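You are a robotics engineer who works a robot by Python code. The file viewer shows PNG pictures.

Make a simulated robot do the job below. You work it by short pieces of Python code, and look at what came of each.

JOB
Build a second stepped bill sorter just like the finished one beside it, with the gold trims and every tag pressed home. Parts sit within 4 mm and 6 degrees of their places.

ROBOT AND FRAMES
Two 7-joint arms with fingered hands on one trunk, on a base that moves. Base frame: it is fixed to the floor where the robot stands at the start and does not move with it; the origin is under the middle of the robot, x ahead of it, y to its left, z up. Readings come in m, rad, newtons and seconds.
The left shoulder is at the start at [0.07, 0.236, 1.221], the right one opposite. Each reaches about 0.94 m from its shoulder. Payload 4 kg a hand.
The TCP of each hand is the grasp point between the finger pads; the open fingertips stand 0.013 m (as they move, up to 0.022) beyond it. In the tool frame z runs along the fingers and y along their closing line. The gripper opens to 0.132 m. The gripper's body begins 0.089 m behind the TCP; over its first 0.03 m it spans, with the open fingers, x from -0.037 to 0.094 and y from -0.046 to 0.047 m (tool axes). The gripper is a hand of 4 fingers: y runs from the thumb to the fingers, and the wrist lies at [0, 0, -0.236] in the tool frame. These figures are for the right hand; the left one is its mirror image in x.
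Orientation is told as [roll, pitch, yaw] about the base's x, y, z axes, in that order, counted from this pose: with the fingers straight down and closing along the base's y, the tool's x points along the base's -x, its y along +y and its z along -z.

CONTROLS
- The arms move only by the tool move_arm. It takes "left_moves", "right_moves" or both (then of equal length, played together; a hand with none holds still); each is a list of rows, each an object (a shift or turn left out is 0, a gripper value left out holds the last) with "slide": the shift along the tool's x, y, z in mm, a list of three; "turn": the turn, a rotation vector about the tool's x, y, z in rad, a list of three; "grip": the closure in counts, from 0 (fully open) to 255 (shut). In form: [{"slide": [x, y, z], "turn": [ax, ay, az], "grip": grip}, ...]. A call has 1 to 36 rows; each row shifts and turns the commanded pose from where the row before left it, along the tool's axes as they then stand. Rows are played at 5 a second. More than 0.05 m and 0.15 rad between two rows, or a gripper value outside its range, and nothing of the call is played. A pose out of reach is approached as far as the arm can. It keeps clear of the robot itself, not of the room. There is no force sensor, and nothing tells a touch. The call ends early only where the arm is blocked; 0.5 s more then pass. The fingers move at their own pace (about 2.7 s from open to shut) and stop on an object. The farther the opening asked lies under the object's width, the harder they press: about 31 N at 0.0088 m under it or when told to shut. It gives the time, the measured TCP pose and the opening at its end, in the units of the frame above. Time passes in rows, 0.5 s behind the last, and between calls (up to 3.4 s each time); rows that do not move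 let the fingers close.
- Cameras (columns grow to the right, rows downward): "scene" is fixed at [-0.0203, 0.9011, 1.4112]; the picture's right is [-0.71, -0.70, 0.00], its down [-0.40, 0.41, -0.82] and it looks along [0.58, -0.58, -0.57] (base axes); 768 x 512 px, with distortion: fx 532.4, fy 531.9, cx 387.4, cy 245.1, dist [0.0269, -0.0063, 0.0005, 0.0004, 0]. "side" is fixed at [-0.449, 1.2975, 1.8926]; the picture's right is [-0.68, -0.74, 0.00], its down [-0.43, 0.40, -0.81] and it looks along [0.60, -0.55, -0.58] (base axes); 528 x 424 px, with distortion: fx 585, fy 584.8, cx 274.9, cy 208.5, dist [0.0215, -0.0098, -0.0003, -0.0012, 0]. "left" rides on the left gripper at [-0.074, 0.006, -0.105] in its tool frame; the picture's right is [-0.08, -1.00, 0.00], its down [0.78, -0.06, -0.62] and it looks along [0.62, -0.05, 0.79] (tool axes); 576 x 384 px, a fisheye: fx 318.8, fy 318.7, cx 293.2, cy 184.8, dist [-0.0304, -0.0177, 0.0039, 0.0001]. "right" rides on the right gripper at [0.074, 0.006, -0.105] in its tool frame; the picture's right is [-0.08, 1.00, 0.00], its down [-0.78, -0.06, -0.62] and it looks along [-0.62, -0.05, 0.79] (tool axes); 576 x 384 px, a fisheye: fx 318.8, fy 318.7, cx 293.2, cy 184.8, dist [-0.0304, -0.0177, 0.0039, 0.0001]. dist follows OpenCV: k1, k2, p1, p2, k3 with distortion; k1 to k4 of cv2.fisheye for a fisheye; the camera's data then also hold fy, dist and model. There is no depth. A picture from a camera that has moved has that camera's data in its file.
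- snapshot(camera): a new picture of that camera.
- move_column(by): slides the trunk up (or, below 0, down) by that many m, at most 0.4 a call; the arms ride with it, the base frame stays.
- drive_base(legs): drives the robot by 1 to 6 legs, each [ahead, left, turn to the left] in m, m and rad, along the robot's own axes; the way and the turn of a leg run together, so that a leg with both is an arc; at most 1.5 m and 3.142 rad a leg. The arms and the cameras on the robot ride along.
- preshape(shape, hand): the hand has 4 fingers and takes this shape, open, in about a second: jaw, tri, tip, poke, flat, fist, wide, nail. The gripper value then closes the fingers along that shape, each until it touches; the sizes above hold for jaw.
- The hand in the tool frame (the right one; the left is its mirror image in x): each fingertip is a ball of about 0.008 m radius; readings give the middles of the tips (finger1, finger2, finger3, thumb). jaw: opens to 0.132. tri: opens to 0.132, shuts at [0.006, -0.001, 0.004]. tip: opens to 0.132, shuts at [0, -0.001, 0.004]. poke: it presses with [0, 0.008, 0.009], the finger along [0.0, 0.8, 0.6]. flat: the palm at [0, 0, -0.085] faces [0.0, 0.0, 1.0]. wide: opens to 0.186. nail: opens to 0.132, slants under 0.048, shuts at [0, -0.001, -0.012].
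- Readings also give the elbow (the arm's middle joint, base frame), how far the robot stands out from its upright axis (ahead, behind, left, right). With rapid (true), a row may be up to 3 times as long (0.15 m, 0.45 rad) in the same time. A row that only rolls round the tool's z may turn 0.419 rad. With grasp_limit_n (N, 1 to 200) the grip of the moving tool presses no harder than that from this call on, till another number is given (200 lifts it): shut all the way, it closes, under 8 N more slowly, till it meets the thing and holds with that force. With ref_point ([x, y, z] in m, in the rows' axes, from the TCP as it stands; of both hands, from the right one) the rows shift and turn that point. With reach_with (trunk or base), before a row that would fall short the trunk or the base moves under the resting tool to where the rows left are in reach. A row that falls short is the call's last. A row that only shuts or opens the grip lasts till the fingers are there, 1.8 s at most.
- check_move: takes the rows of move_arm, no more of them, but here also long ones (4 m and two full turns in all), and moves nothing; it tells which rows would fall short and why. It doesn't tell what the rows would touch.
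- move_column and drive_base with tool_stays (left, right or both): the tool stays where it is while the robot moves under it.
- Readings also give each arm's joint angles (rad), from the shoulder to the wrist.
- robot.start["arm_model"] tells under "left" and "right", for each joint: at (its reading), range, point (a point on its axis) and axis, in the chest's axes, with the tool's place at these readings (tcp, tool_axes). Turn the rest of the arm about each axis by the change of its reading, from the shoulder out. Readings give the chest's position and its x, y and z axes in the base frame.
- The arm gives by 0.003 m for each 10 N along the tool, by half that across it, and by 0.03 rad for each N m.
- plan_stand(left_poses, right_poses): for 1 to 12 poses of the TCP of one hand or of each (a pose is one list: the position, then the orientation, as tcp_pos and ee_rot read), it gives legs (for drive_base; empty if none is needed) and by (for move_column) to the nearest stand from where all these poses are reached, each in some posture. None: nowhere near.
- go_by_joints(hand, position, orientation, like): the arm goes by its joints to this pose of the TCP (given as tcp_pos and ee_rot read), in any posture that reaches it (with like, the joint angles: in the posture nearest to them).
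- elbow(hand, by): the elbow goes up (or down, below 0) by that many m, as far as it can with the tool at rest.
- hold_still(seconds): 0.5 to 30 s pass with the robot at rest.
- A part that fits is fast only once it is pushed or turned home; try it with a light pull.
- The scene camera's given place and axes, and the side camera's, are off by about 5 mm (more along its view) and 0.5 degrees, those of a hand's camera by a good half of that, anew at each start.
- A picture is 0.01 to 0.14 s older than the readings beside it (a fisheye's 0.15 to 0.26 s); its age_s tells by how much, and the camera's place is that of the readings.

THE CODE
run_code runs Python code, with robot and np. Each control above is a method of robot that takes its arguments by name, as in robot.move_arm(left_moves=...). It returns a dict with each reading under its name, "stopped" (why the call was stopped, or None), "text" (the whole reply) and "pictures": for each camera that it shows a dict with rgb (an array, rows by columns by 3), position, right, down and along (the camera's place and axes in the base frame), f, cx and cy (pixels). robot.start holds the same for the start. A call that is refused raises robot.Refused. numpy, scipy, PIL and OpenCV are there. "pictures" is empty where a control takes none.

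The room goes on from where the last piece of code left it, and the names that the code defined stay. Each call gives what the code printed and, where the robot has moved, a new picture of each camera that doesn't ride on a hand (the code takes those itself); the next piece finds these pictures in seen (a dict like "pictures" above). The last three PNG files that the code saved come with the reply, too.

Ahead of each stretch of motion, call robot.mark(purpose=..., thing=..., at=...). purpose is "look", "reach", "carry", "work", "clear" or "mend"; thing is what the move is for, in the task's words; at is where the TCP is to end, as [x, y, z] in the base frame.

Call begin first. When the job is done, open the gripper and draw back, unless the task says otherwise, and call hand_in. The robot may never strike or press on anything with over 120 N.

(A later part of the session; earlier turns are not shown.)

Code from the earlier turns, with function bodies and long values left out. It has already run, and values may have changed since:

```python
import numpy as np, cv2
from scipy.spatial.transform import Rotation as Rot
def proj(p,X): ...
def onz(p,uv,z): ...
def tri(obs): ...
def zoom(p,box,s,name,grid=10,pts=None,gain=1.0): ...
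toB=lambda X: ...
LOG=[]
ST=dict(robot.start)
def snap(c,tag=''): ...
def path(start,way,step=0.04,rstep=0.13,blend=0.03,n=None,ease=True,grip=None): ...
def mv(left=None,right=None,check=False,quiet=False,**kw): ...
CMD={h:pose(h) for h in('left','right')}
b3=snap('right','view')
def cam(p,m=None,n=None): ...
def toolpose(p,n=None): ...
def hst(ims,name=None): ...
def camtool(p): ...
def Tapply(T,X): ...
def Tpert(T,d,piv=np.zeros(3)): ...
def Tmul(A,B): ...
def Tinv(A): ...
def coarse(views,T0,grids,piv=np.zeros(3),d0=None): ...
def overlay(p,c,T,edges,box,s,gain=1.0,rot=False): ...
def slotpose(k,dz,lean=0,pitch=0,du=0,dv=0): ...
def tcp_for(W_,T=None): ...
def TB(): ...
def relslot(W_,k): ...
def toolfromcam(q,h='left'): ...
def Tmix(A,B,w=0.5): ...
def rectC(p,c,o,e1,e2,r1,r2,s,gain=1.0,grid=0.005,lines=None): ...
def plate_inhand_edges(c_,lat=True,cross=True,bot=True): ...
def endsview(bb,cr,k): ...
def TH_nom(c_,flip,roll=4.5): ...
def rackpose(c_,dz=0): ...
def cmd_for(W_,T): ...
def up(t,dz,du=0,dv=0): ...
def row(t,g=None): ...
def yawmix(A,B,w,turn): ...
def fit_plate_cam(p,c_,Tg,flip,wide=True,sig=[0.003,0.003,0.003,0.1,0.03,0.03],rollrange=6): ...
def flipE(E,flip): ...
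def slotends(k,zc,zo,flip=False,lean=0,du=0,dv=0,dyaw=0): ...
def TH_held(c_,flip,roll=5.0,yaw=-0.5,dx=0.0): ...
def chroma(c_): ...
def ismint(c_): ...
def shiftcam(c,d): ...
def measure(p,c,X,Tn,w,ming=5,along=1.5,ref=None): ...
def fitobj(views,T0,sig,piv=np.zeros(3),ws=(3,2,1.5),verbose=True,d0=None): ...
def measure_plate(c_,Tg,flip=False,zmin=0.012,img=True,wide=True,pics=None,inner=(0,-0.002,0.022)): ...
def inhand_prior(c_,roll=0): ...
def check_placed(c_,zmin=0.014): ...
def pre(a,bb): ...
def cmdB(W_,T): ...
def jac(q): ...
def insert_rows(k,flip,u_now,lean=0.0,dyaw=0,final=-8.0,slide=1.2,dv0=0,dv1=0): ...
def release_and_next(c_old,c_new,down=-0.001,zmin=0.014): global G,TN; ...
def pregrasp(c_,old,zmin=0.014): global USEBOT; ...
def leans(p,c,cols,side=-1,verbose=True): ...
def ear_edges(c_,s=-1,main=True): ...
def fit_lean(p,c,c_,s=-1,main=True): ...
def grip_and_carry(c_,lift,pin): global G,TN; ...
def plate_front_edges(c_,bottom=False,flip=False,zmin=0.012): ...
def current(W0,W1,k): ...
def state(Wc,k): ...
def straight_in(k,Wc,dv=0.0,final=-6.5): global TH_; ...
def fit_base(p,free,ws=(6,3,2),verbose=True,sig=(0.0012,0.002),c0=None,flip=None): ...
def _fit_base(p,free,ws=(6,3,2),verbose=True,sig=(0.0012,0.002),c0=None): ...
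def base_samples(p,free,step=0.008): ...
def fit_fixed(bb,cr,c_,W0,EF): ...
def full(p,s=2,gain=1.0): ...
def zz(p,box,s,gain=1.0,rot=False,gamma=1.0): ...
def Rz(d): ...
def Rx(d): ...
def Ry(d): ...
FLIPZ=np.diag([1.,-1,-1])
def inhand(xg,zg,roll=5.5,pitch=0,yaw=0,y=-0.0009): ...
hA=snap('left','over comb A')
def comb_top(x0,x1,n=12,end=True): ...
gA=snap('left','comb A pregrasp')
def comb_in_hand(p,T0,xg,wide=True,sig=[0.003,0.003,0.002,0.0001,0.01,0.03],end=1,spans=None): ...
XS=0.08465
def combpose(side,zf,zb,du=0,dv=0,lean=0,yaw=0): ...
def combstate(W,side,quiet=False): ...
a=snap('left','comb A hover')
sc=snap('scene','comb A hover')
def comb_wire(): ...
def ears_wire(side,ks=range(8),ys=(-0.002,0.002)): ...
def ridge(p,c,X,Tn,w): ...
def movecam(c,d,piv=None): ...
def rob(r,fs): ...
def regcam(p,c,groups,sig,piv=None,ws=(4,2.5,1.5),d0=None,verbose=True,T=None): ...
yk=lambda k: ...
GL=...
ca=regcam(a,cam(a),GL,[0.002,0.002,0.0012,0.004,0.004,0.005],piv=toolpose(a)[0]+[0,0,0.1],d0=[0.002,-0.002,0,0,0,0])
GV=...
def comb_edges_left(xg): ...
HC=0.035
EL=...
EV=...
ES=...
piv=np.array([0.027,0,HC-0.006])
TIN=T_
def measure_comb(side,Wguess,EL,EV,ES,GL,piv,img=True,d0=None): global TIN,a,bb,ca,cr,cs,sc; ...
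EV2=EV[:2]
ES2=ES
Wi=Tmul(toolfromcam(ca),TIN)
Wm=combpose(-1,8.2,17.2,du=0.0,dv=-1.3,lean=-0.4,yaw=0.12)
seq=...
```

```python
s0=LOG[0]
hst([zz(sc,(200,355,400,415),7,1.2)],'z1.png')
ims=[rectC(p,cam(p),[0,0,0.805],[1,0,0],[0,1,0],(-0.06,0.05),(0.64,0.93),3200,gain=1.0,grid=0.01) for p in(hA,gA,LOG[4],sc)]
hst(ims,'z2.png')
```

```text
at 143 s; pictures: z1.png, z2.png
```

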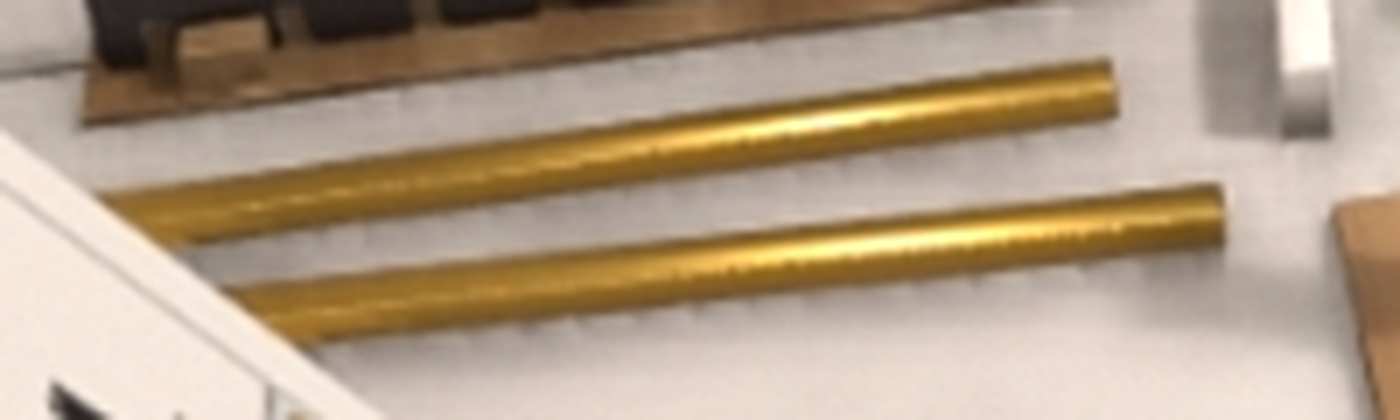

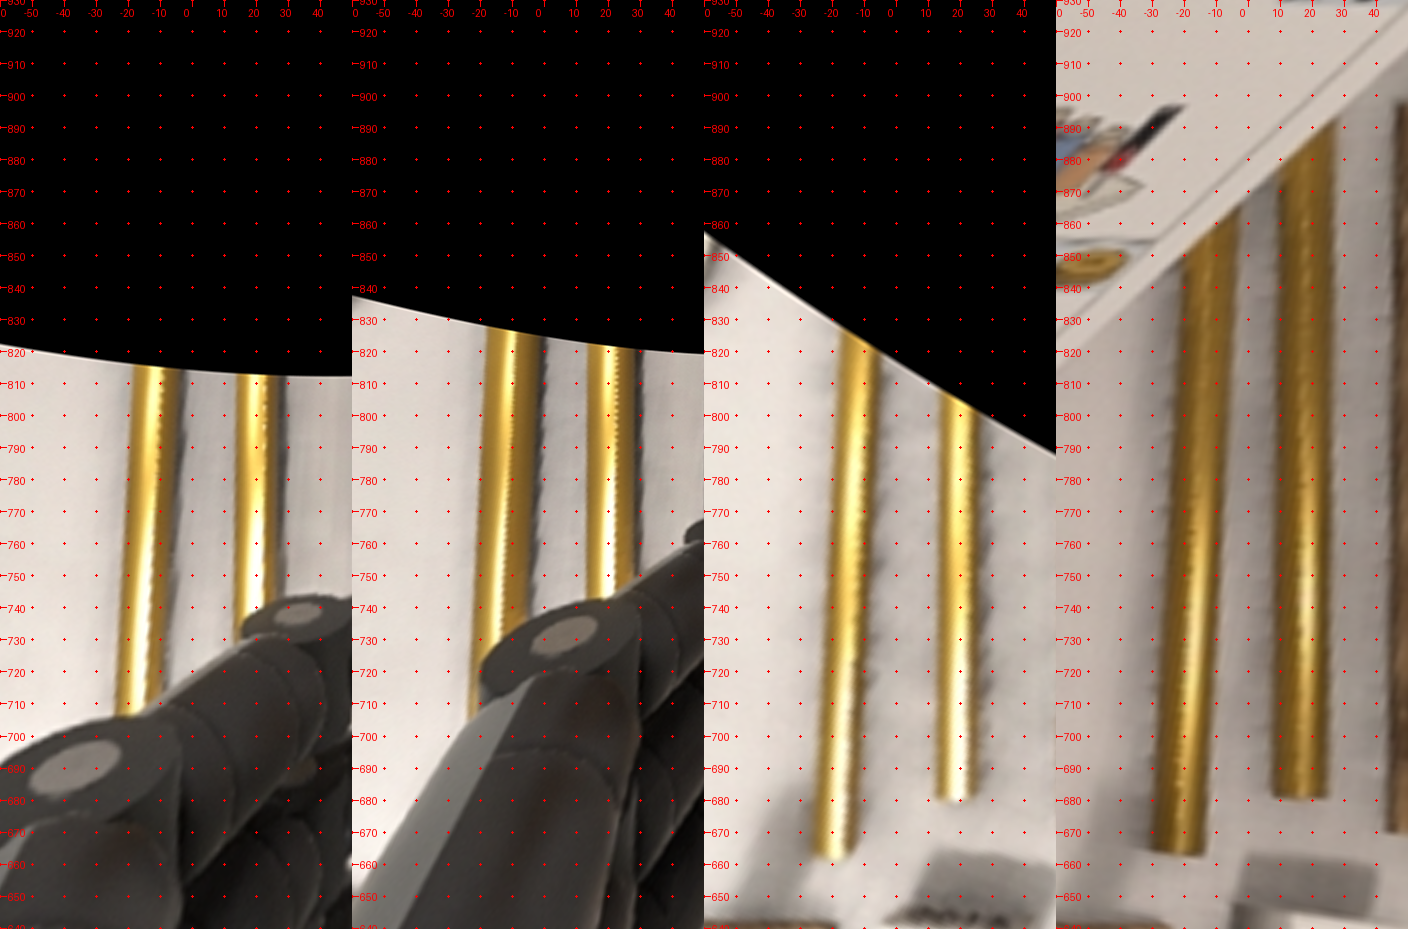

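```python
c=cam(LOG[37])
for uv in((372.4,345),(216.1,327.4)): print(onz(c,np.array(uv),0.808))
zoom(LOG[9],(230,150,280,200),14,'z1.png',grid=5,gain=1.5)
zoom(LOG[8],(135,115,185,165),14,'z2.png',grid=5,gain=1.5)
hst([zz(a,(520,180,576,300),8,1.5),zz(LOG[100],(510,170,576,290),8,1.5)],'z3.png')
```

```text
[[-0.0209  0.6611  0.808 ]]
[[-0.0139  0.891   0.808 ]]
at 143 s; pictures: z1.png, z2.png, z3.png
```

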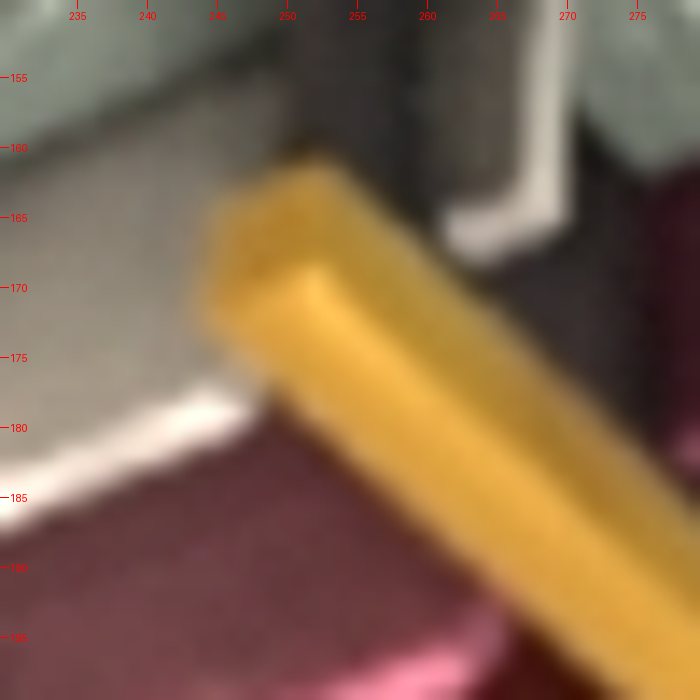

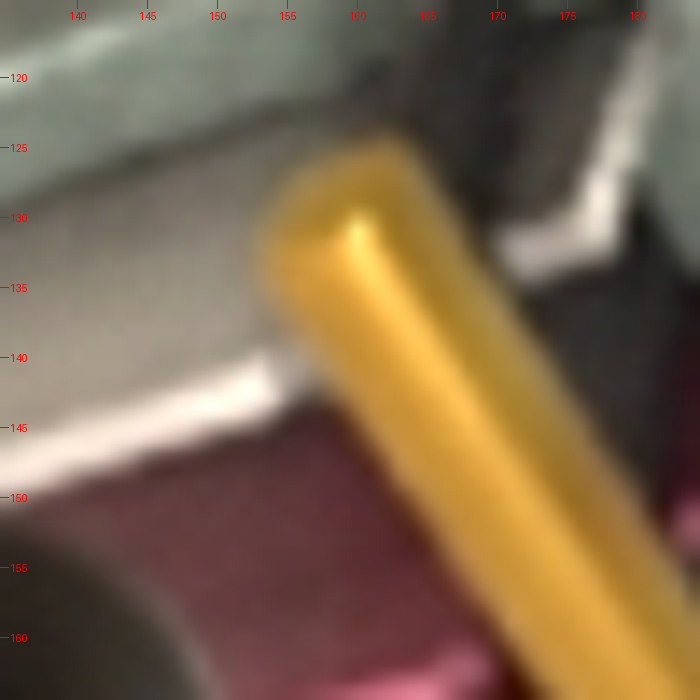

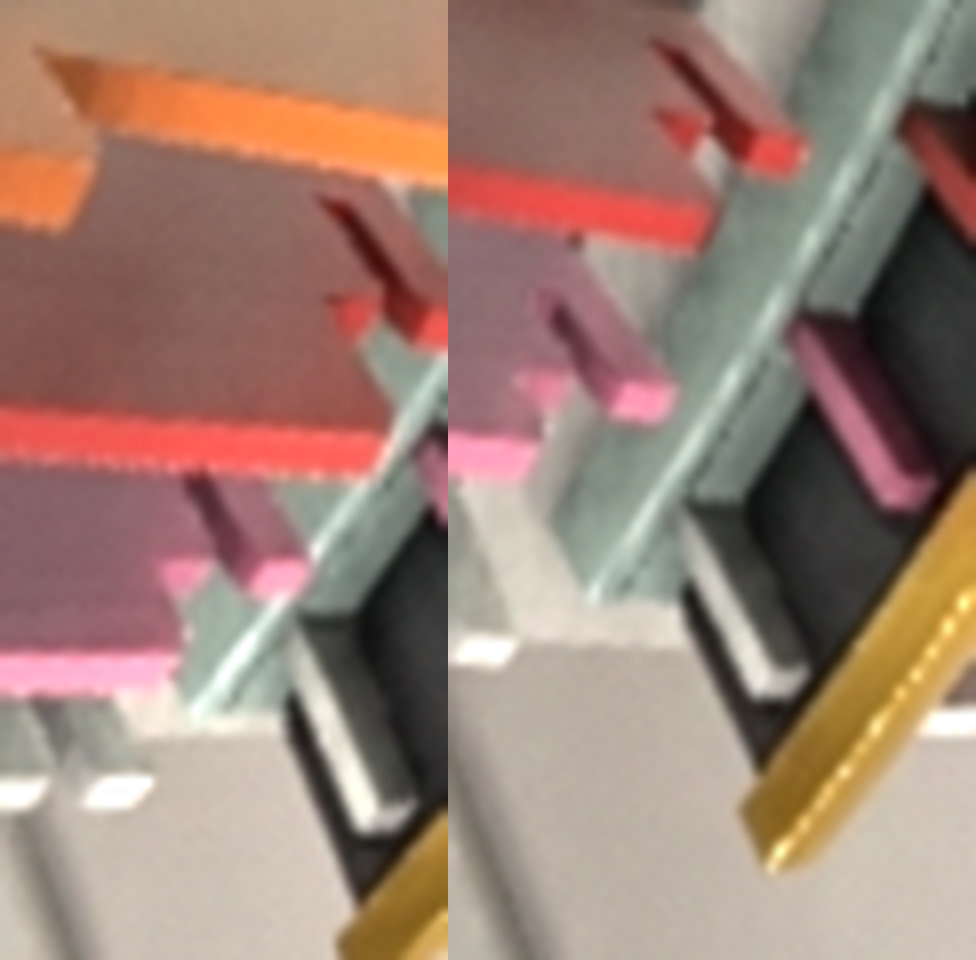

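```python
WT,HT,LT=0.0095,0.010,0.1147
WT2=(np.array([-0.0138,0.776,0.800]),Rz(-93.0))
TT=inhand(0,0.0085,5.0); GT=Tmul(WT2,Tinv(TT)); print(GT[0])
t=up(CMD['left'],-0.0012,dv=-0.0016)
s1=[row(up(t,0.008)),row(up(t,0.026)),row(up(t,0.042,du=-0.015))]
s2=path((s1[-1][0],s1[-1][1]),[(np.array([0.38,0.762,0.90]),t[1]),(np.array([0.06,0.775,0.90]),GT[1]),up(GT,0.075,du=0.005),up(GT,0.05)],step=0.045,rstep=0.14,blend=0.03,grip=221)
r=mv(left=[row(t)]+s1+s2+[row(up(GT,0.025)),row(GT)],check=True)
```

```text
[-0.0143  0.776   0.8131]
every row is in reach
left fingertips at the last pose, as now bent (base frame): [[0.441, 0.666, 0.807], [0.427, 0.648, 0.807], [0.412, 0.629, 0.807], [0.439, 0.638, 0.808]]
at 143 s; pictures: scene, side
```

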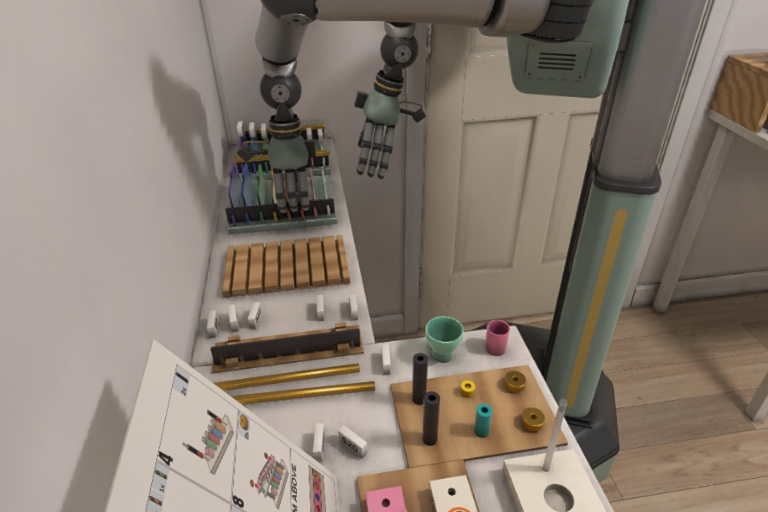

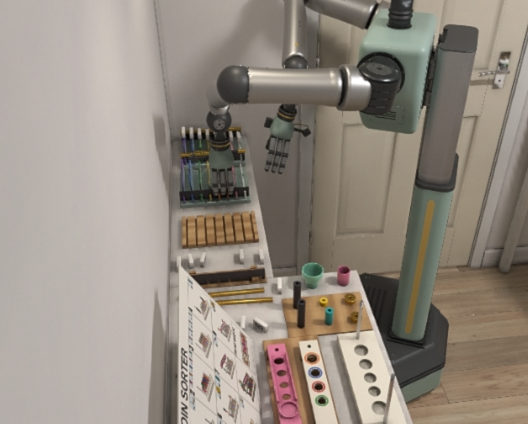

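```python
mv(left=[row(t),row(t),row(t,237)],quiet=True)
robot.mark(purpose='clear',thing='comb',at=list(toB(s1[-1][0])))
mv(left=s1,quiet=True)
robot.mark(purpose='reach',thing='gold trim',at=list(toB(GT[0])))
mv(left=s2)
```

```text
left T [-0.0137  0.7749  0.8614] rpyT [ 4.93  0.34 87.31] gap 0.0179 q [1.993, 1.639, -2.267, 1.653, -1.333, -0.127, -2.726] elb [-0.09  0.52  1.25]
   err mm [ 0.6 -1.2 -1.7] deg [-0.35 -0.06  0.31] rows 12 t 149.3
at 149 s; pictures: scene, side
```

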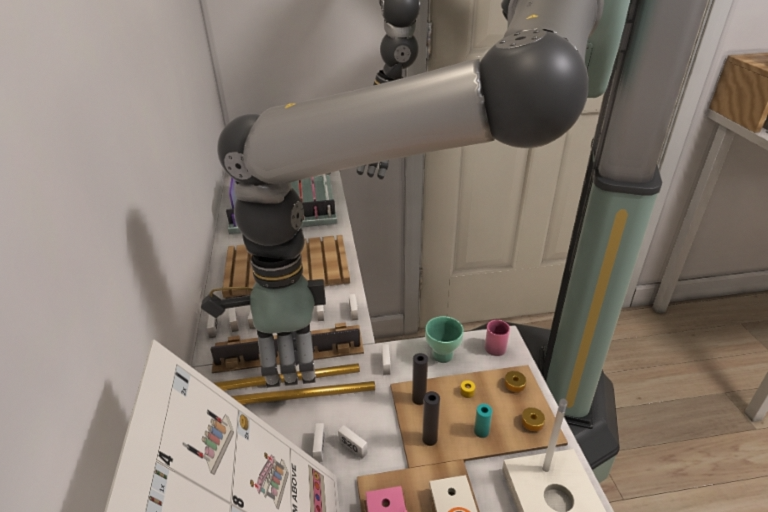

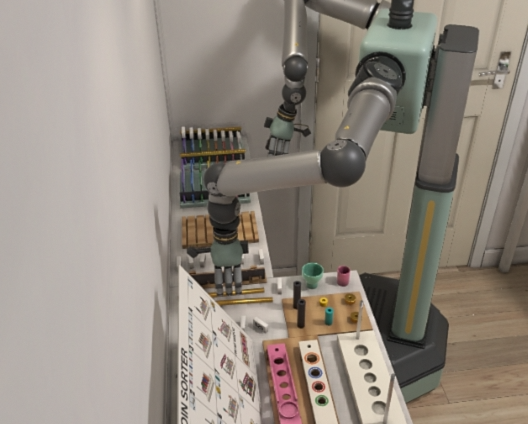

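```python
hT=snap('left','over trim 2'); bb=snap('right','comb A seated'); sc=snap('scene','comb A seated'); bbA=bb
hst([zz(hT,(0,0,576,384),2.6,1.0,False,0.9)],'z1.png')
cr=regcam(bb,cam(b3)|{'rgb':bb['rgb']},GV,[0.0004]*3+[0.0007]*3,ws=(2.5,1.5,1.5))
hst([overlay(bb,cr,combpose(-1,0,0),comb_wire()[:3]+comb_wire()[28:31],(180,115,440,320),5,1.5,rot=True)],'z2.png')
```

```text
cam 113 d [ 0.15 -0.14  0.29  0.1   0.16 -0.31]
     edge [-0.0, -0.1, -0.1, 0.2, -1.0, 0.0] n 52
at 149 s; pictures: z1.png, z2.png
```

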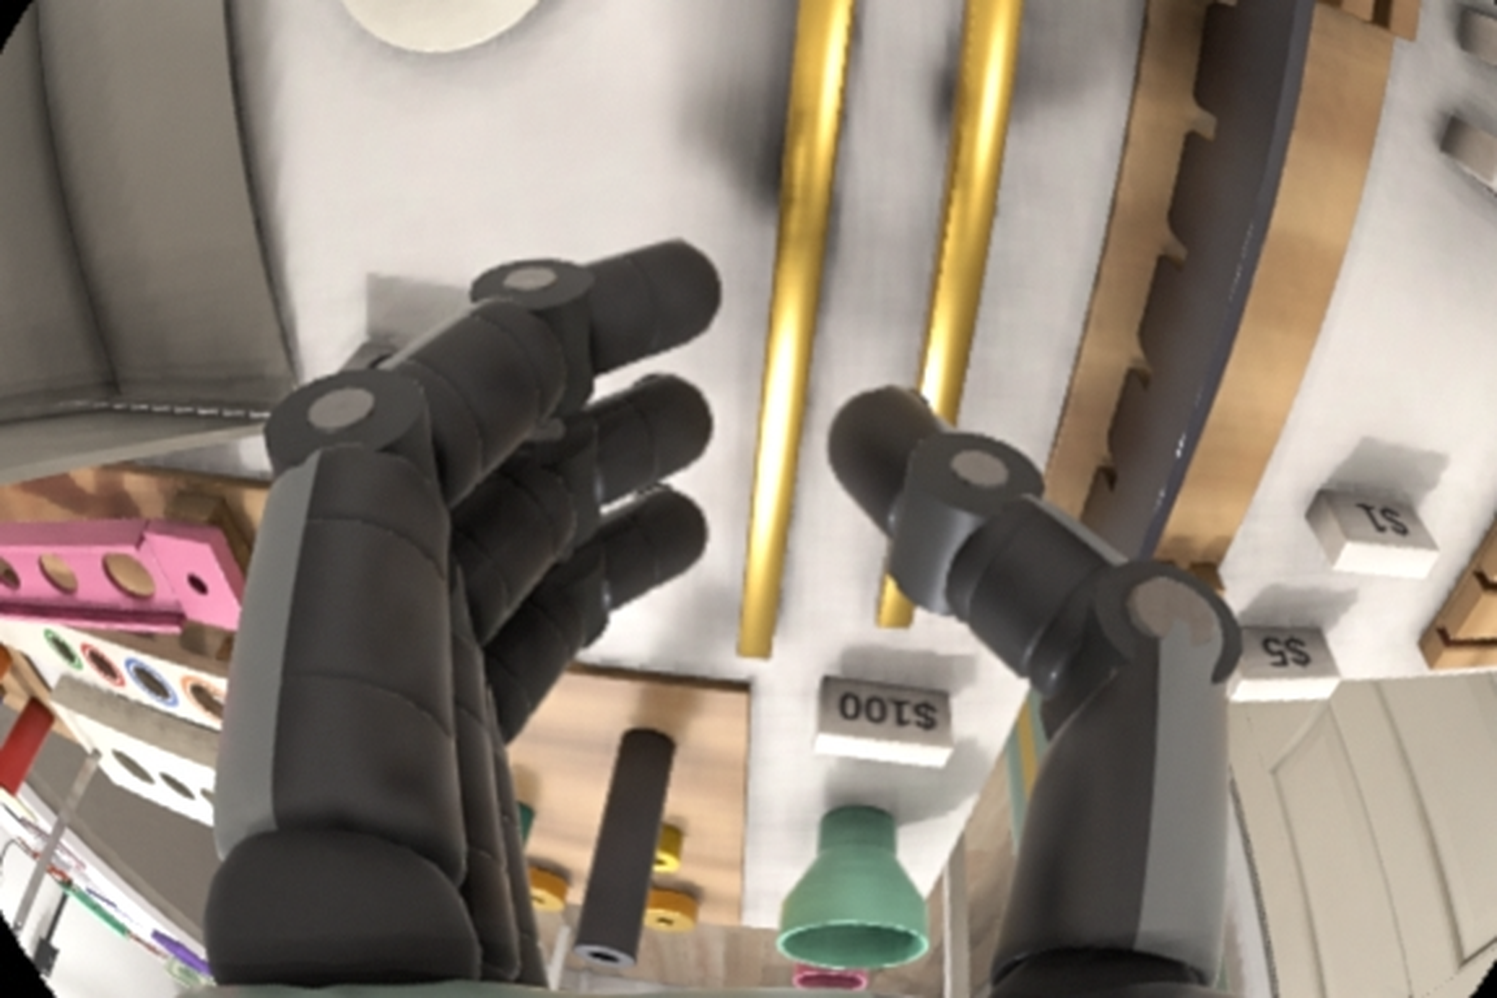

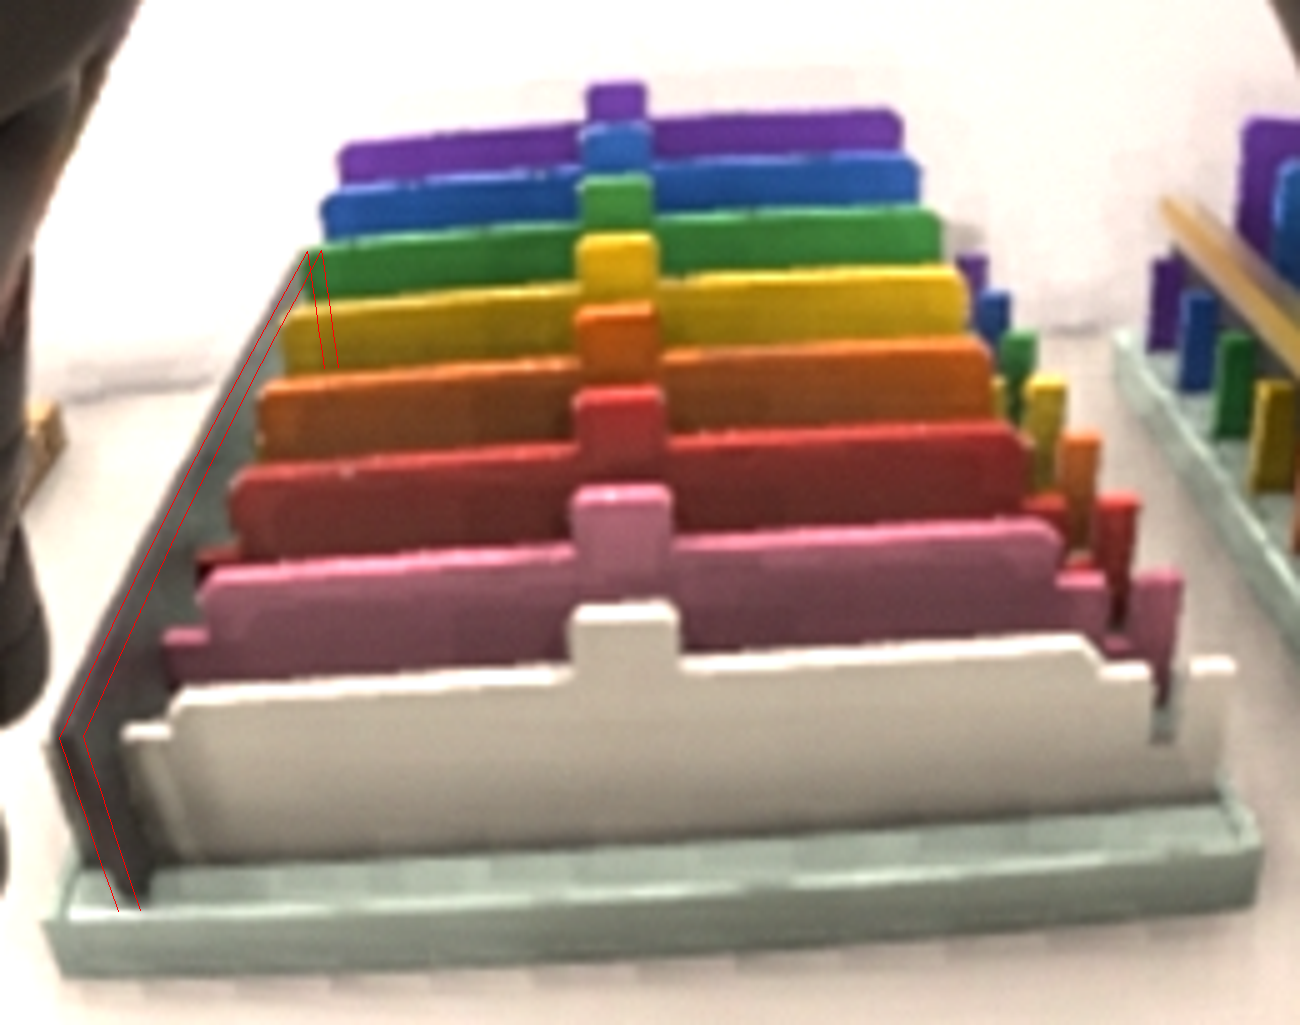

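```python
def trim_top(spans,end=1,w=None,h=None):
    w=WT if w is None else w; h=HT if h is None else h
    E=[]
    for a_,b_,n in spans: E+=[((a_,s*w/2,h-0.0007),(b_,s*w/2,h-0.0007),n) for s in(-1,1)]
    return E+([((end*LT,-0.003,h-0.0003),(end*LT,0.003,h-0.0003),4)] if end else [])
for WT in(0.0095,0.010,0.0105):
    ET=trim_top([(-0.05,0.02,12),(0.02,0.11,12)])
    d=coarse([(hT,cam(hT),ET,1)],WT2,{0:np.arange(-5,5.1,0.5)/1000,1:np.arange(-4,4.1,0.5)/1000,5:np.radians(np.arange(-1.5,1.6,0.3))})
    W_=fitobj([(hT,cam(hT),ET,0.4)],WT2,[0.005,0.005,0.0001,0.0001,0.0001,0.03],d0=d,ws=(2,1.5,1.5))
    print(WT,W_[0],np.degrees(Rot.from_matrix(W_[1]).as_euler('xyz')))
hst([overlay(hT,cam(hT),W_,ET,(270,0,340,270),4)],'z1.png')
# table height under the hand: the mat's corner and the trim ends from two places
print(tri([(cam(hT),np.array([755/2.6-.5,657/2.6-.5])),(cam(LOG[4]),np.array([120+441/6-.5,641/6-.5]))]))
```

```text
pic 112 res [0.3, -0.4, -0.0, -0.0, -0.0] rms 0.68
0.0095 [-0.0133  0.7757  0.8   ] [  0.      -0.     -92.3841]
 pic 112 res [0.0, 0.3, 0.0, -0.2, -0.0] rms 0.66
0.01 [-0.0116  0.7755  0.8   ] [ -0.      -0.     -94.0222]
 pic 112 res [0.1, 0.1, 0.4, -0.3, -0.0] rms 0.64
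0.0105 [-0.0114  0.7755  0.8   ] [ -0.       0.     -94.1747]
(array([-0.0187,  0.6641,  0.8113]), [[0.5, -0.3], [-0.2, 0.2]])
at 149 s; pictures: z1.png
```

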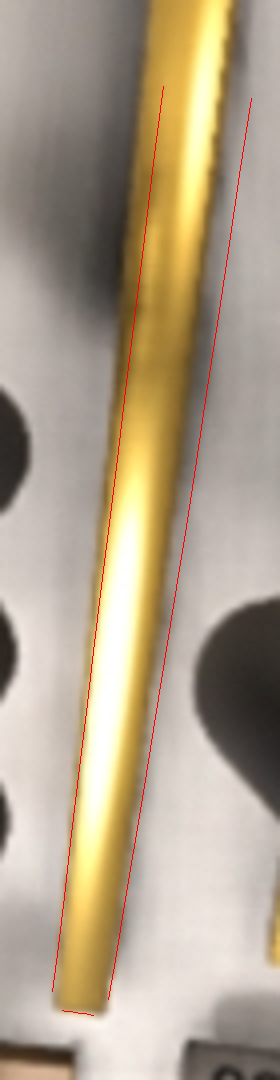

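```python
def goldpic(p):
    f=p['rgb'].astype(float); g=(np.minimum(f[...,0],f[...,1]*1.35)-f[...,2])/(f[...,0]+25)
    m=np.clip((g-0.13)/0.40,0,1)
    bright=(f[...,0]>248)&(f[...,1]>235)&(f[...,0]-f[...,2]>25); m=np.where(bright,1,m)
    q={k:v for k,v in p.items() if not k.startswith('_') or k in('_R','_p')}; q['rgb']=np.repeat((m*200)[...,None],3,2).astype(np.uint8); return q
gp=goldpic(hT)
for WT in(0.009,0.0095,0.010):
    ET=trim_top([(-0.05,0.0,10),(0.0,0.06,10),(0.06,0.11,10)])
    d=coarse([(gp,cam(hT),ET,1)],WT2,{0:np.arange(-5,5.1,0.5)/1000,1:np.arange(-4,4.1,0.5)/1000,5:np.radians(np.arange(-1.5,1.6,0.3))})
    W_=fitobj([(gp,cam(hT),ET,0.4)],WT2,[0.005,0.005,0.0001,0.0001,0.0001,0.03],d0=d,ws=(2,1.5,1.5))
    print(WT,W_[0],np.degrees(Rot.from_matrix(W_[1]).as_euler('xyz')))
hst([overlay(hT,cam(hT),W_,ET,(270,0,340,270),4),overlay(gp,cam(hT),W_,ET,(270,0,340,270),4)],'z1.png')
```

```text
pic 112 res [-1.4, -0.0, 0.3, 0.2, -0.9, 0.1, 0.0] rms 0.73
0.009 [-0.0127  0.7761  0.8   ] [ -0.      -0.     -93.2687]
 pic 112 res [-0.8, 0.2, -0.5, 0.3, -0.2, 0.1, 0.0] rms 0.52
0.0095 [-0.0131  0.7761  0.8   ] [ -0.      -0.     -93.2024]
 pic 112 res [-0.3, 0.1, -0.1, 0.1, 0.2, -0.2, 0.0] rms 0.35
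0.01 [-0.0132  0.7761  0.8   ] [ -0.       0.0001 -93.1202]
at 149 s; pictures: z1.png
```

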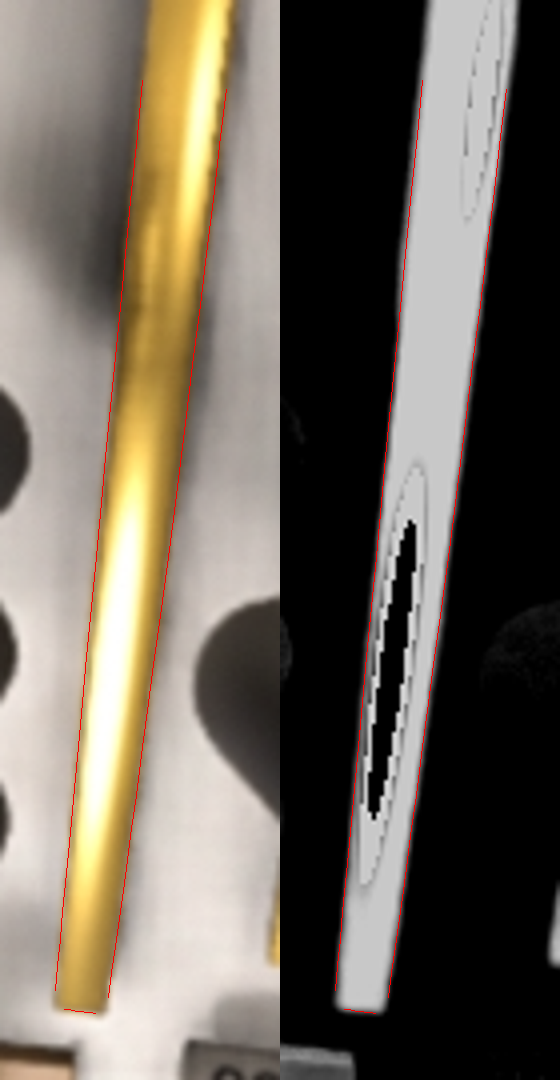

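```python
WT=0.0098; WT2=W_
TT=inhand(0,0.008,4.6)
GT=Tmul(WT2,Tinv(TT)); dd=CMD['left'][0]-toolpose(hT)[0]; print(dd); GT=up(GT,0.0003,du=dd[0],dv=dd[1]); print(GT[0])
mv(left=[row(up(GT,0.036)),row(up(GT,0.02)),row(up(GT,0.008)),row(up(GT,0.002)),row(GT)])
print(np.array(ST['left_fingertips']))
```

```text
[0.0001 0.0015 0.0011]
[-0.0137  0.7777  0.8129]
left T [-0.0121  0.7754  0.8138] rpyT [ 3.95 -0.06 86.85] gap 0.0185 q [1.873, 1.567, -2.347, 1.595, -1.124, -0.073, -2.726] elb [-0.08  0.54  1.26]
   err mm [ 1.6 -2.3  0.9] deg [ 0.02 -0.65 -0.03] rows 5 t 150.9
[[-0.0229  0.0167  0.0049]
 [-0.0009  0.0166  0.005 ]
 [ 0.0232  0.0169  0.0054]
 [ 0.     -0.0159  0.002 ]]
at 151 s; pictures: scene, side
```

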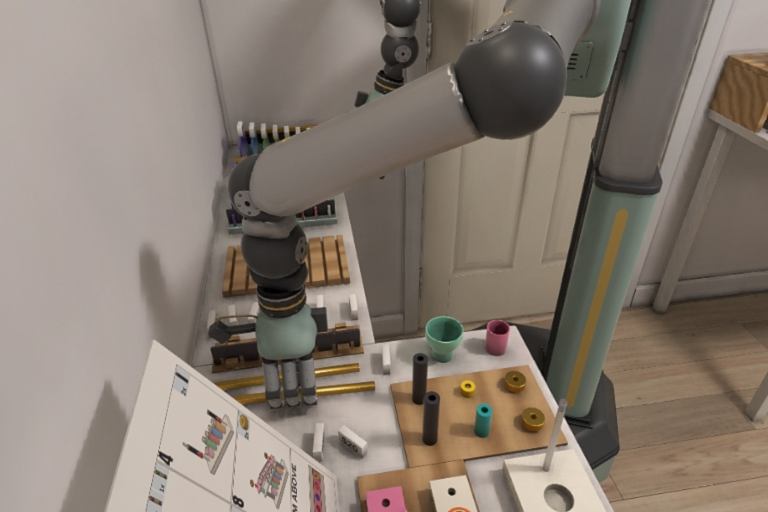

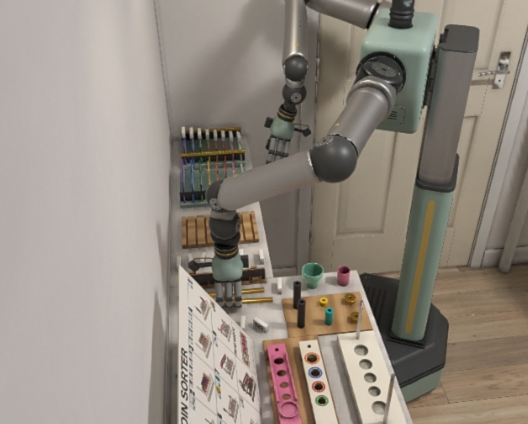

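```python
gT=snap('left','trim 2 pregrasp'); sc=snap('scene','trim 2 pregrasp')
def trim_in_hand(p,T0,spans=[(-0.055,-0.035,8),(0.04,0.11,12)],end=1,sig=[0.003,0.003,0.0015,0.0001,0.005,0.03],wide=True):
    ct=camtool(p); piv=np.array([0,0,0.008]); E=trim_top(spans,end); gp=goldpic(p)
    d=coarse([(gp,ct,E,1)],T0,{0:np.arange(-3,3.1,0.5)/1000,1:np.arange(-3,3.1,0.3)/1000,5:np.radians(np.arange(-1.5,1.51,0.3))},piv) if wide else None
    T=fitobj([(gp,ct,E,0.4)],T0,sig,piv,ws=(2,1.5,1.5),d0=d)
    print(' pinch',np.round(Tapply(T,piv)*1000,1),'rot',np.round(np.degrees(Rot.from_matrix(FLIPZ@T[1]).as_rotvec()),2))
    return T,E
T_,E_=trim_in_hand(gT,TT)
hst([overlay(gT,camtool(gT),T_,E_,(180,0,420,330),3,1.2)],'z1.png')
tp=toolpose(gT); tips=Tapply(tp,np.array(ST['left_fingertips'])); print(tips)
zoom(sc,(240,360,340,420),12,'z2.png',grid=10,pts=[tuple(x) for x in proj(cam(sc),tips)],gain=1.5)
```

```text
pic 115 res [-0.2, 0.0, 0.1, -0.1, -0.0] rms 0.29
 pinch [1.2 1.  5.6] rot [4.6  1.55 0.34]
[[-0.0276  0.7988  0.8113]
 [-0.0287  0.7769  0.8112]
 [-0.0304  0.7528  0.8109]
 [ 0.0038  0.7742  0.812 ]]
at 151 s; pictures: z1.png, z2.png
```

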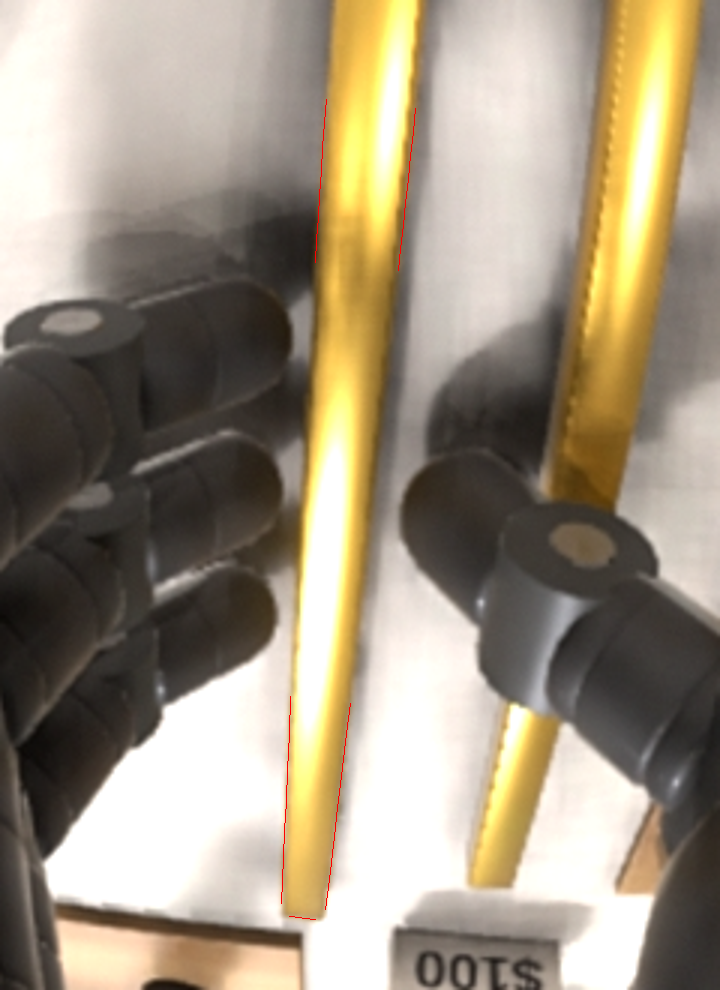

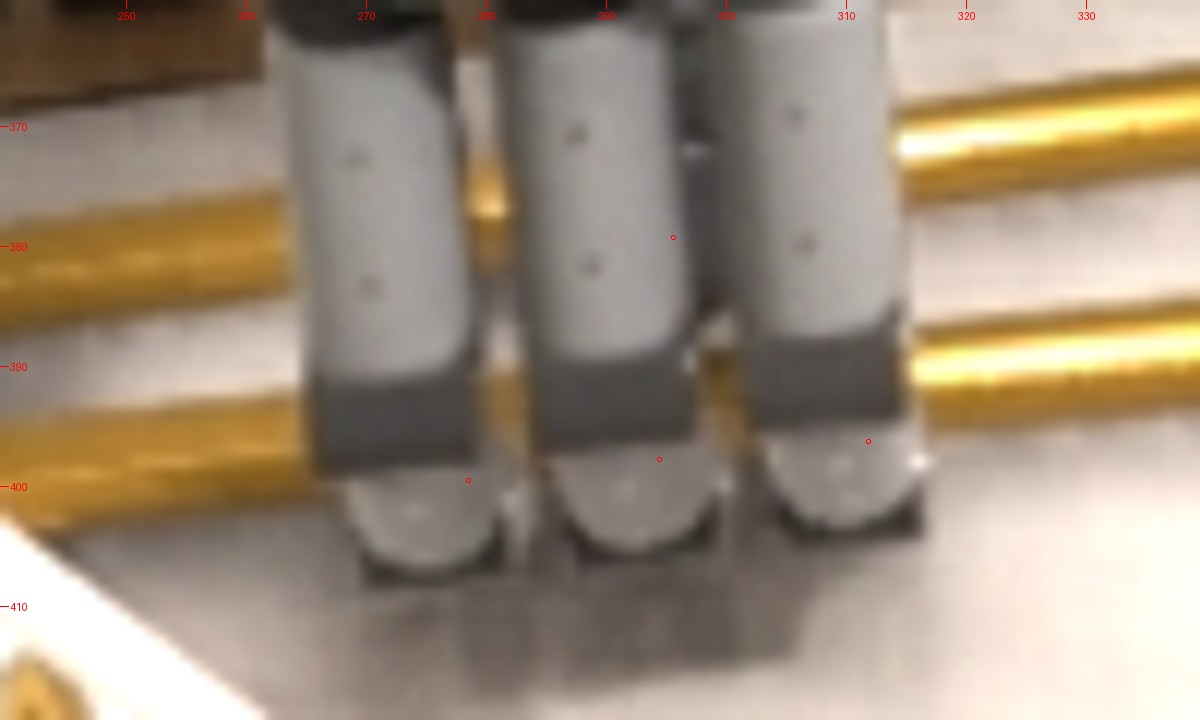

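```python
G=up(GT,-0.0008,du=-0.0005)
mv(left=[row(up(GT,0,du=-0.0005),229),row(G),row(G)],grasp_limit_n=16)
print(np.array(ST['left_fingertips']))
gT=snap('left','trim 2 pregrasp b'); T_,E_=trim_in_hand(gT,TT)
hst([overlay(gT,camtool(gT),T_,E_,(180,0,420,330),3,1.2)],'z1.png')
tp=toolpose(gT); print(Tapply(tp,np.array(ST['left_fingertips'])))
```

```text
left T [-0.0119  0.7755  0.8132] rpyT [ 4.3  -0.17 87.08] gap 0.0138 q [1.869, 1.567, -2.347, 1.595, -1.119, -0.08, -2.723] elb [-0.08  0.54  1.26]
   err mm [ 2.3 -2.1  1.1] deg [ 0.16 -0.31  0.2 ] rows 3 t 152.2
[[-0.0229  0.0124  0.0039]
 [-0.0005  0.0123  0.0052]
 [ 0.0228  0.0132  0.0043]
 [-0.0003 -0.0121  0.0009]]
 pic 117 res [-0.2, 0.0, 0.1, -0.1, -0.0] rms 0.25
 pinch [3.7 0.2 3.8] rot [ 4.6   2.05 -0.06]
[[-0.0258  0.7991  0.8095]
 [-0.0269  0.7768  0.8082]
 [-0.0289  0.7535  0.8091]
 [-0.0023  0.7753  0.8107]]
at 152 s; pictures: scene, side, z1.png
```

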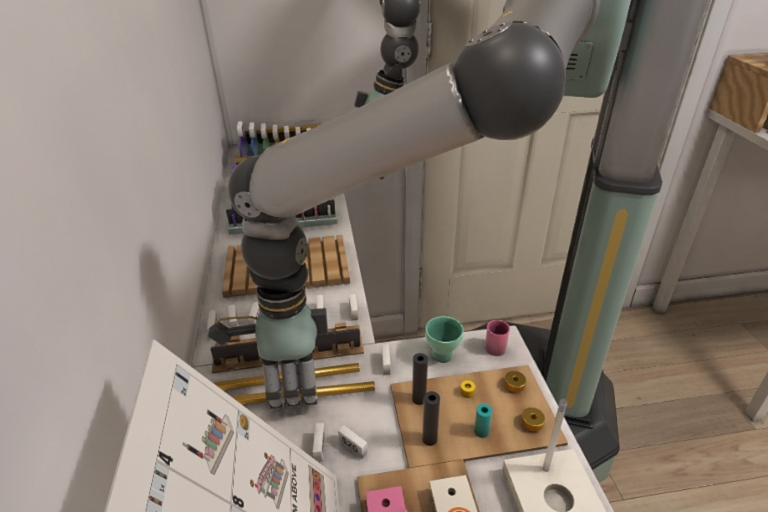

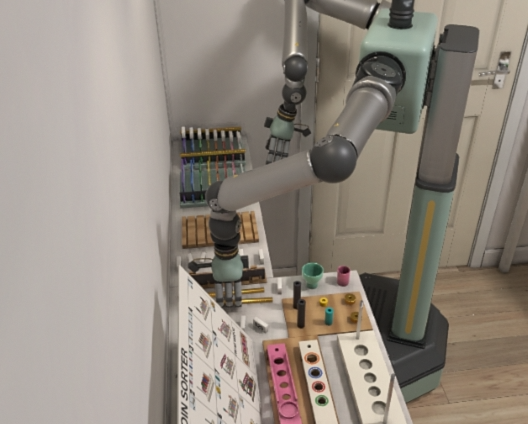

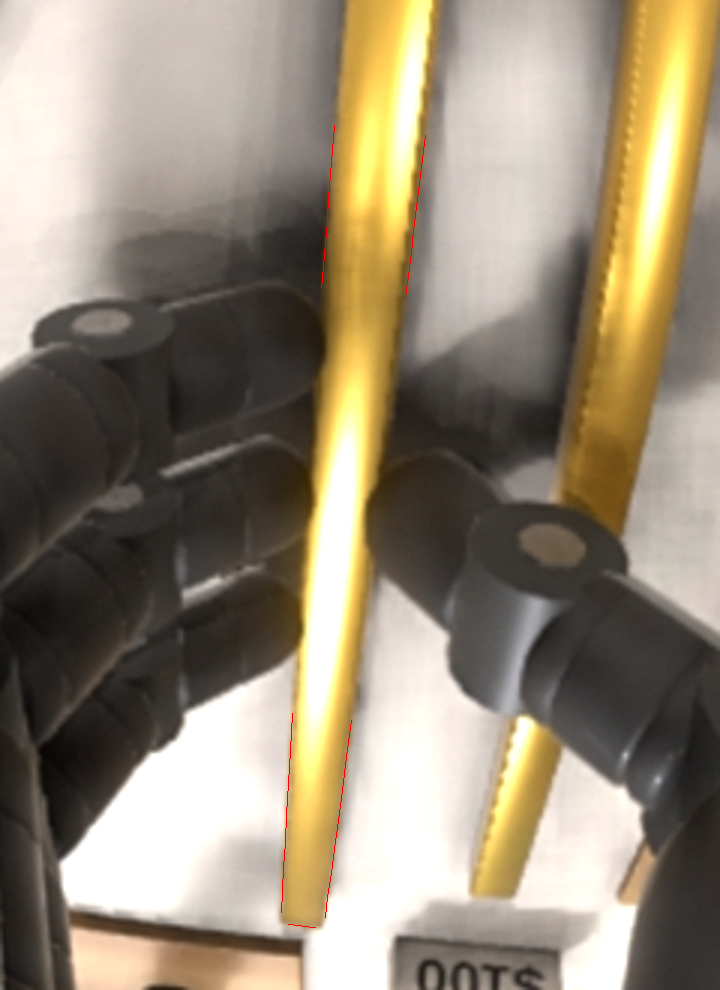

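```python
mv(left=[row(G,255)],grasp_limit_n=12,quiet=True); print('gap',ST['left_finger_gap'],np.array(ST['left_fingertips']))
robot.mark(purpose='carry',thing='gold trim',at=list(toB(np.array([0.449,0.785,0.857]))))
mv(left=[row(up(G,0.004)),row(up(G,0.012)),row(up(G,0.022))]); print(np.array(ST['left_fingertips']))
gT=snap('left','trim 2 lifted'); T_,E_=trim_in_hand(gT,TT,sig=[0.003,0.003,0.003,0.0001,0.02,0.03])
hst([overlay(gT,camtool(gT),T_,E_,(180,0,420,330),3,1.2)],'z1.png')
```

```text
gap 0.0142 [[-0.0226  0.0113  0.0036]
 [-0.0002  0.0117  0.0045]
 [ 0.0229  0.0124  0.0037]
 [ 0.0003 -0.0107  0.0007]]
left T [-0.0146  0.7762  0.8326] rpyT [ 4.41  0.   87.08] gap 0.013 q [1.901, 1.602, -2.292, 1.618, -1.208, -0.101, -2.733] elb [-0.09  0.53  1.26]
   err mm [-0.4 -1.4 -1.5] deg [-0.01 -0.19  0.2 ] rows 3 t 154.1
[[-0.0235  0.0109  0.0048]
 [ 0.0004  0.0116  0.0044]
 [ 0.0232  0.0106  0.0045]
 [-0.0003 -0.0116  0.0024]]
 pic 118 res [0.0, 0.0, 0.0, -0.0, 0.0] rms 0.22
 pinch [-0.2 -0.5  4.5] rot [ 4.6   0.87 -0.26]
at 154 s; pictures: scene, side, z1.png
```

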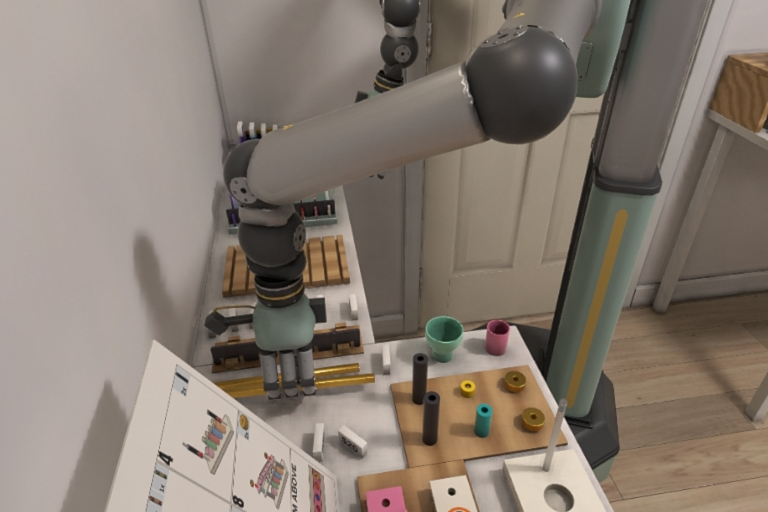

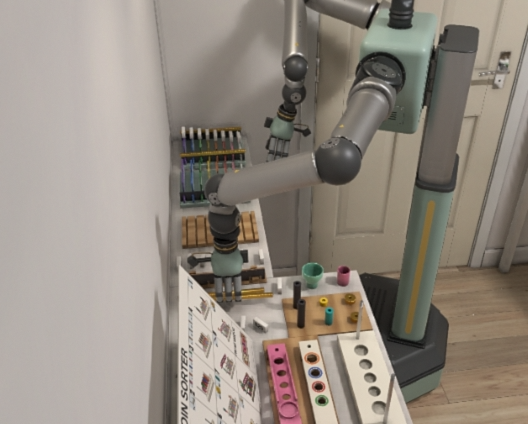

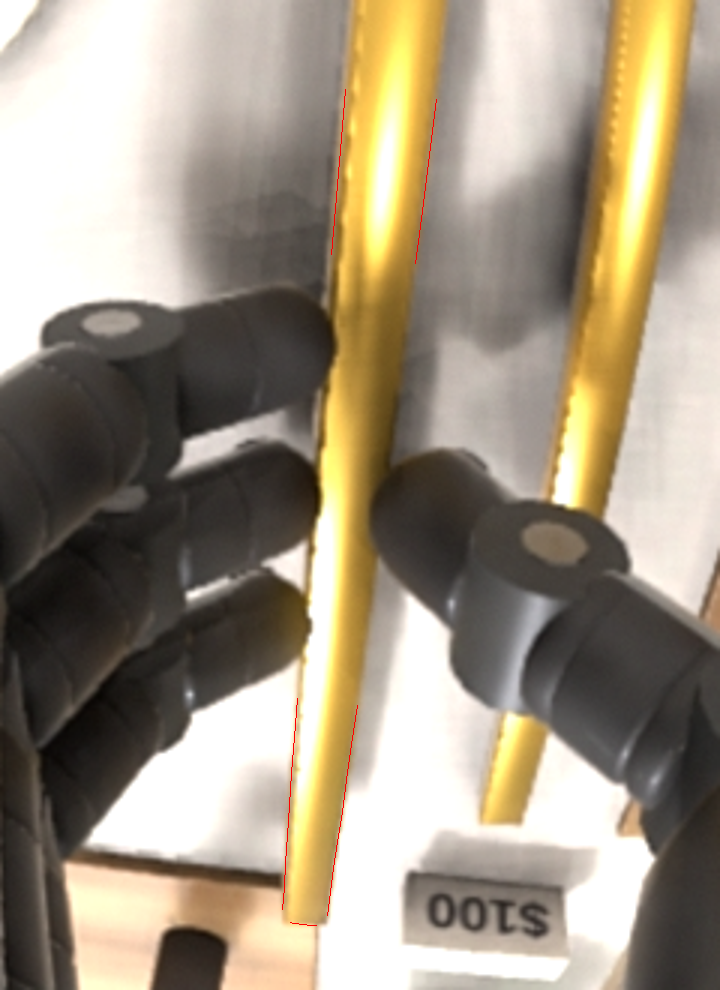

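```python
def trimpose(side,zf,zb,du=0,dv=0,lean=0,yaw=0):
    """zf, zb: height of the trim's bottom over the comb's top at its front and back end (mm)"""
    L=2*LT; R=Rx(np.degrees((zb-zf)/1000/L))@Rz(yaw)@Ry(lean)@Rz(90*side)
    return Tmul(TB(),(np.array([side*XS+du/1000,dv/1000,HC+(zf+zb)/2000]),R))
def trimstate(W,side,quiet=False,ref=None):
    A=Tmul(Tinv(Tmul(combpose(side,0,0) if ref is None else ref,(np.zeros(3),Rz(-90*side)))),W); out={}
    for n,y in(('f',-LT),('b',LT)):
        q=Tapply(A,np.array([y*side,0,0])); out['u'+n]=q[0]*1000; out['v'+n]=(q[1]-y)*1000; out['z'+n]=(q[2]-HC)*1000
    out['lean']=np.degrees(np.arcsin(A[1][0,2])); out['yaw']=-np.degrees((out['ub']-out['uf'])/1000/(2*LT))
    if not quiet: print(' trim:',{k:round(float(x),2) for k,x in out.items()})
    return out
TTh=Tpert(T_,np.array([0,0,0,np.radians(-2.5),0,0]),np.array([0,0,0.008])); print(np.degrees(Rot.from_matrix(FLIPZ@TTh[1]).as_rotvec()))
Wh=trimpose(-1,7,10); trimstate(Wh,-1)
hov=up(Tmul(Wh,Tinv(TTh)),0,du=-0.0012,dv=0.0005); print(hov[0])
t=CMD['left']
seq=path(t,[up(G,0.072,du=0.004),up(hov,0.03,du=-0.04),up(hov,0.016)],step=0.04,blend=0.025,ease=False)+[row(up(hov,0.005)),row(hov),row(hov)]
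mv(left=seq)
```

```text
[ 2.1     0.8711 -0.2366]
 trim: {'uf': 0.0, 'vf': 0.01, 'zf': 7.0, 'ub': -0.0, 'vb': -0.01, 'zb': 10.0, 'lean': 0.0, 'yaw': 0.0}
[0.4474 0.7863 0.8702]
left T [0.4474 0.7881 0.8691] rpyT [ 2.01  0.4  89.77] gap 0.0001 q [1.693, 0.564, -2.037, 1.599, -1.201, 0.091, -1.676] elb [0.21 0.71 1.29]
   err mm [-0.   1.8 -1.1] deg [-0.28 -0.09  0.13] rows 16 t 157.7
at 158 s; pictures: scene, side
```

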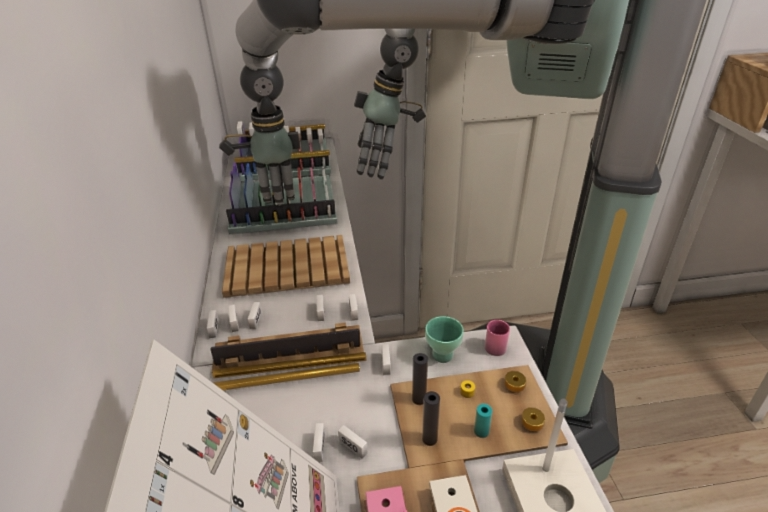

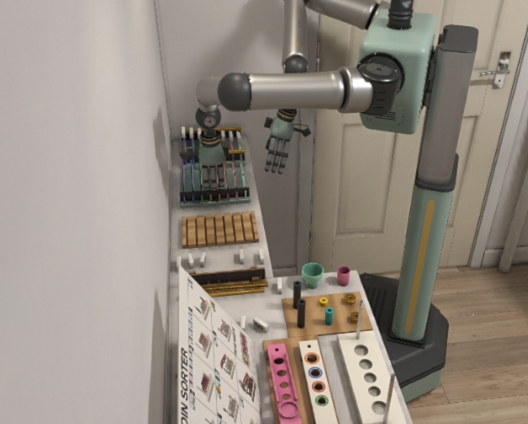

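```python
a=snap('left','trim hover'); bb=snap('right','trim hover'); sc=snap('scene','trim hover')
hst([zz(a,(200,0,576,384),2.6,1.0,False,0.8)],'z1.png'); hst([zz(bb,(350,130,470,320),5.5,1.0,True,0.7)],'z2.png'); hst([zz(sc,(215,170,345,240),11,1.4)],'z3.png')
```

```text
at 158 s; pictures: z1.png, z2.png, z3.png
```

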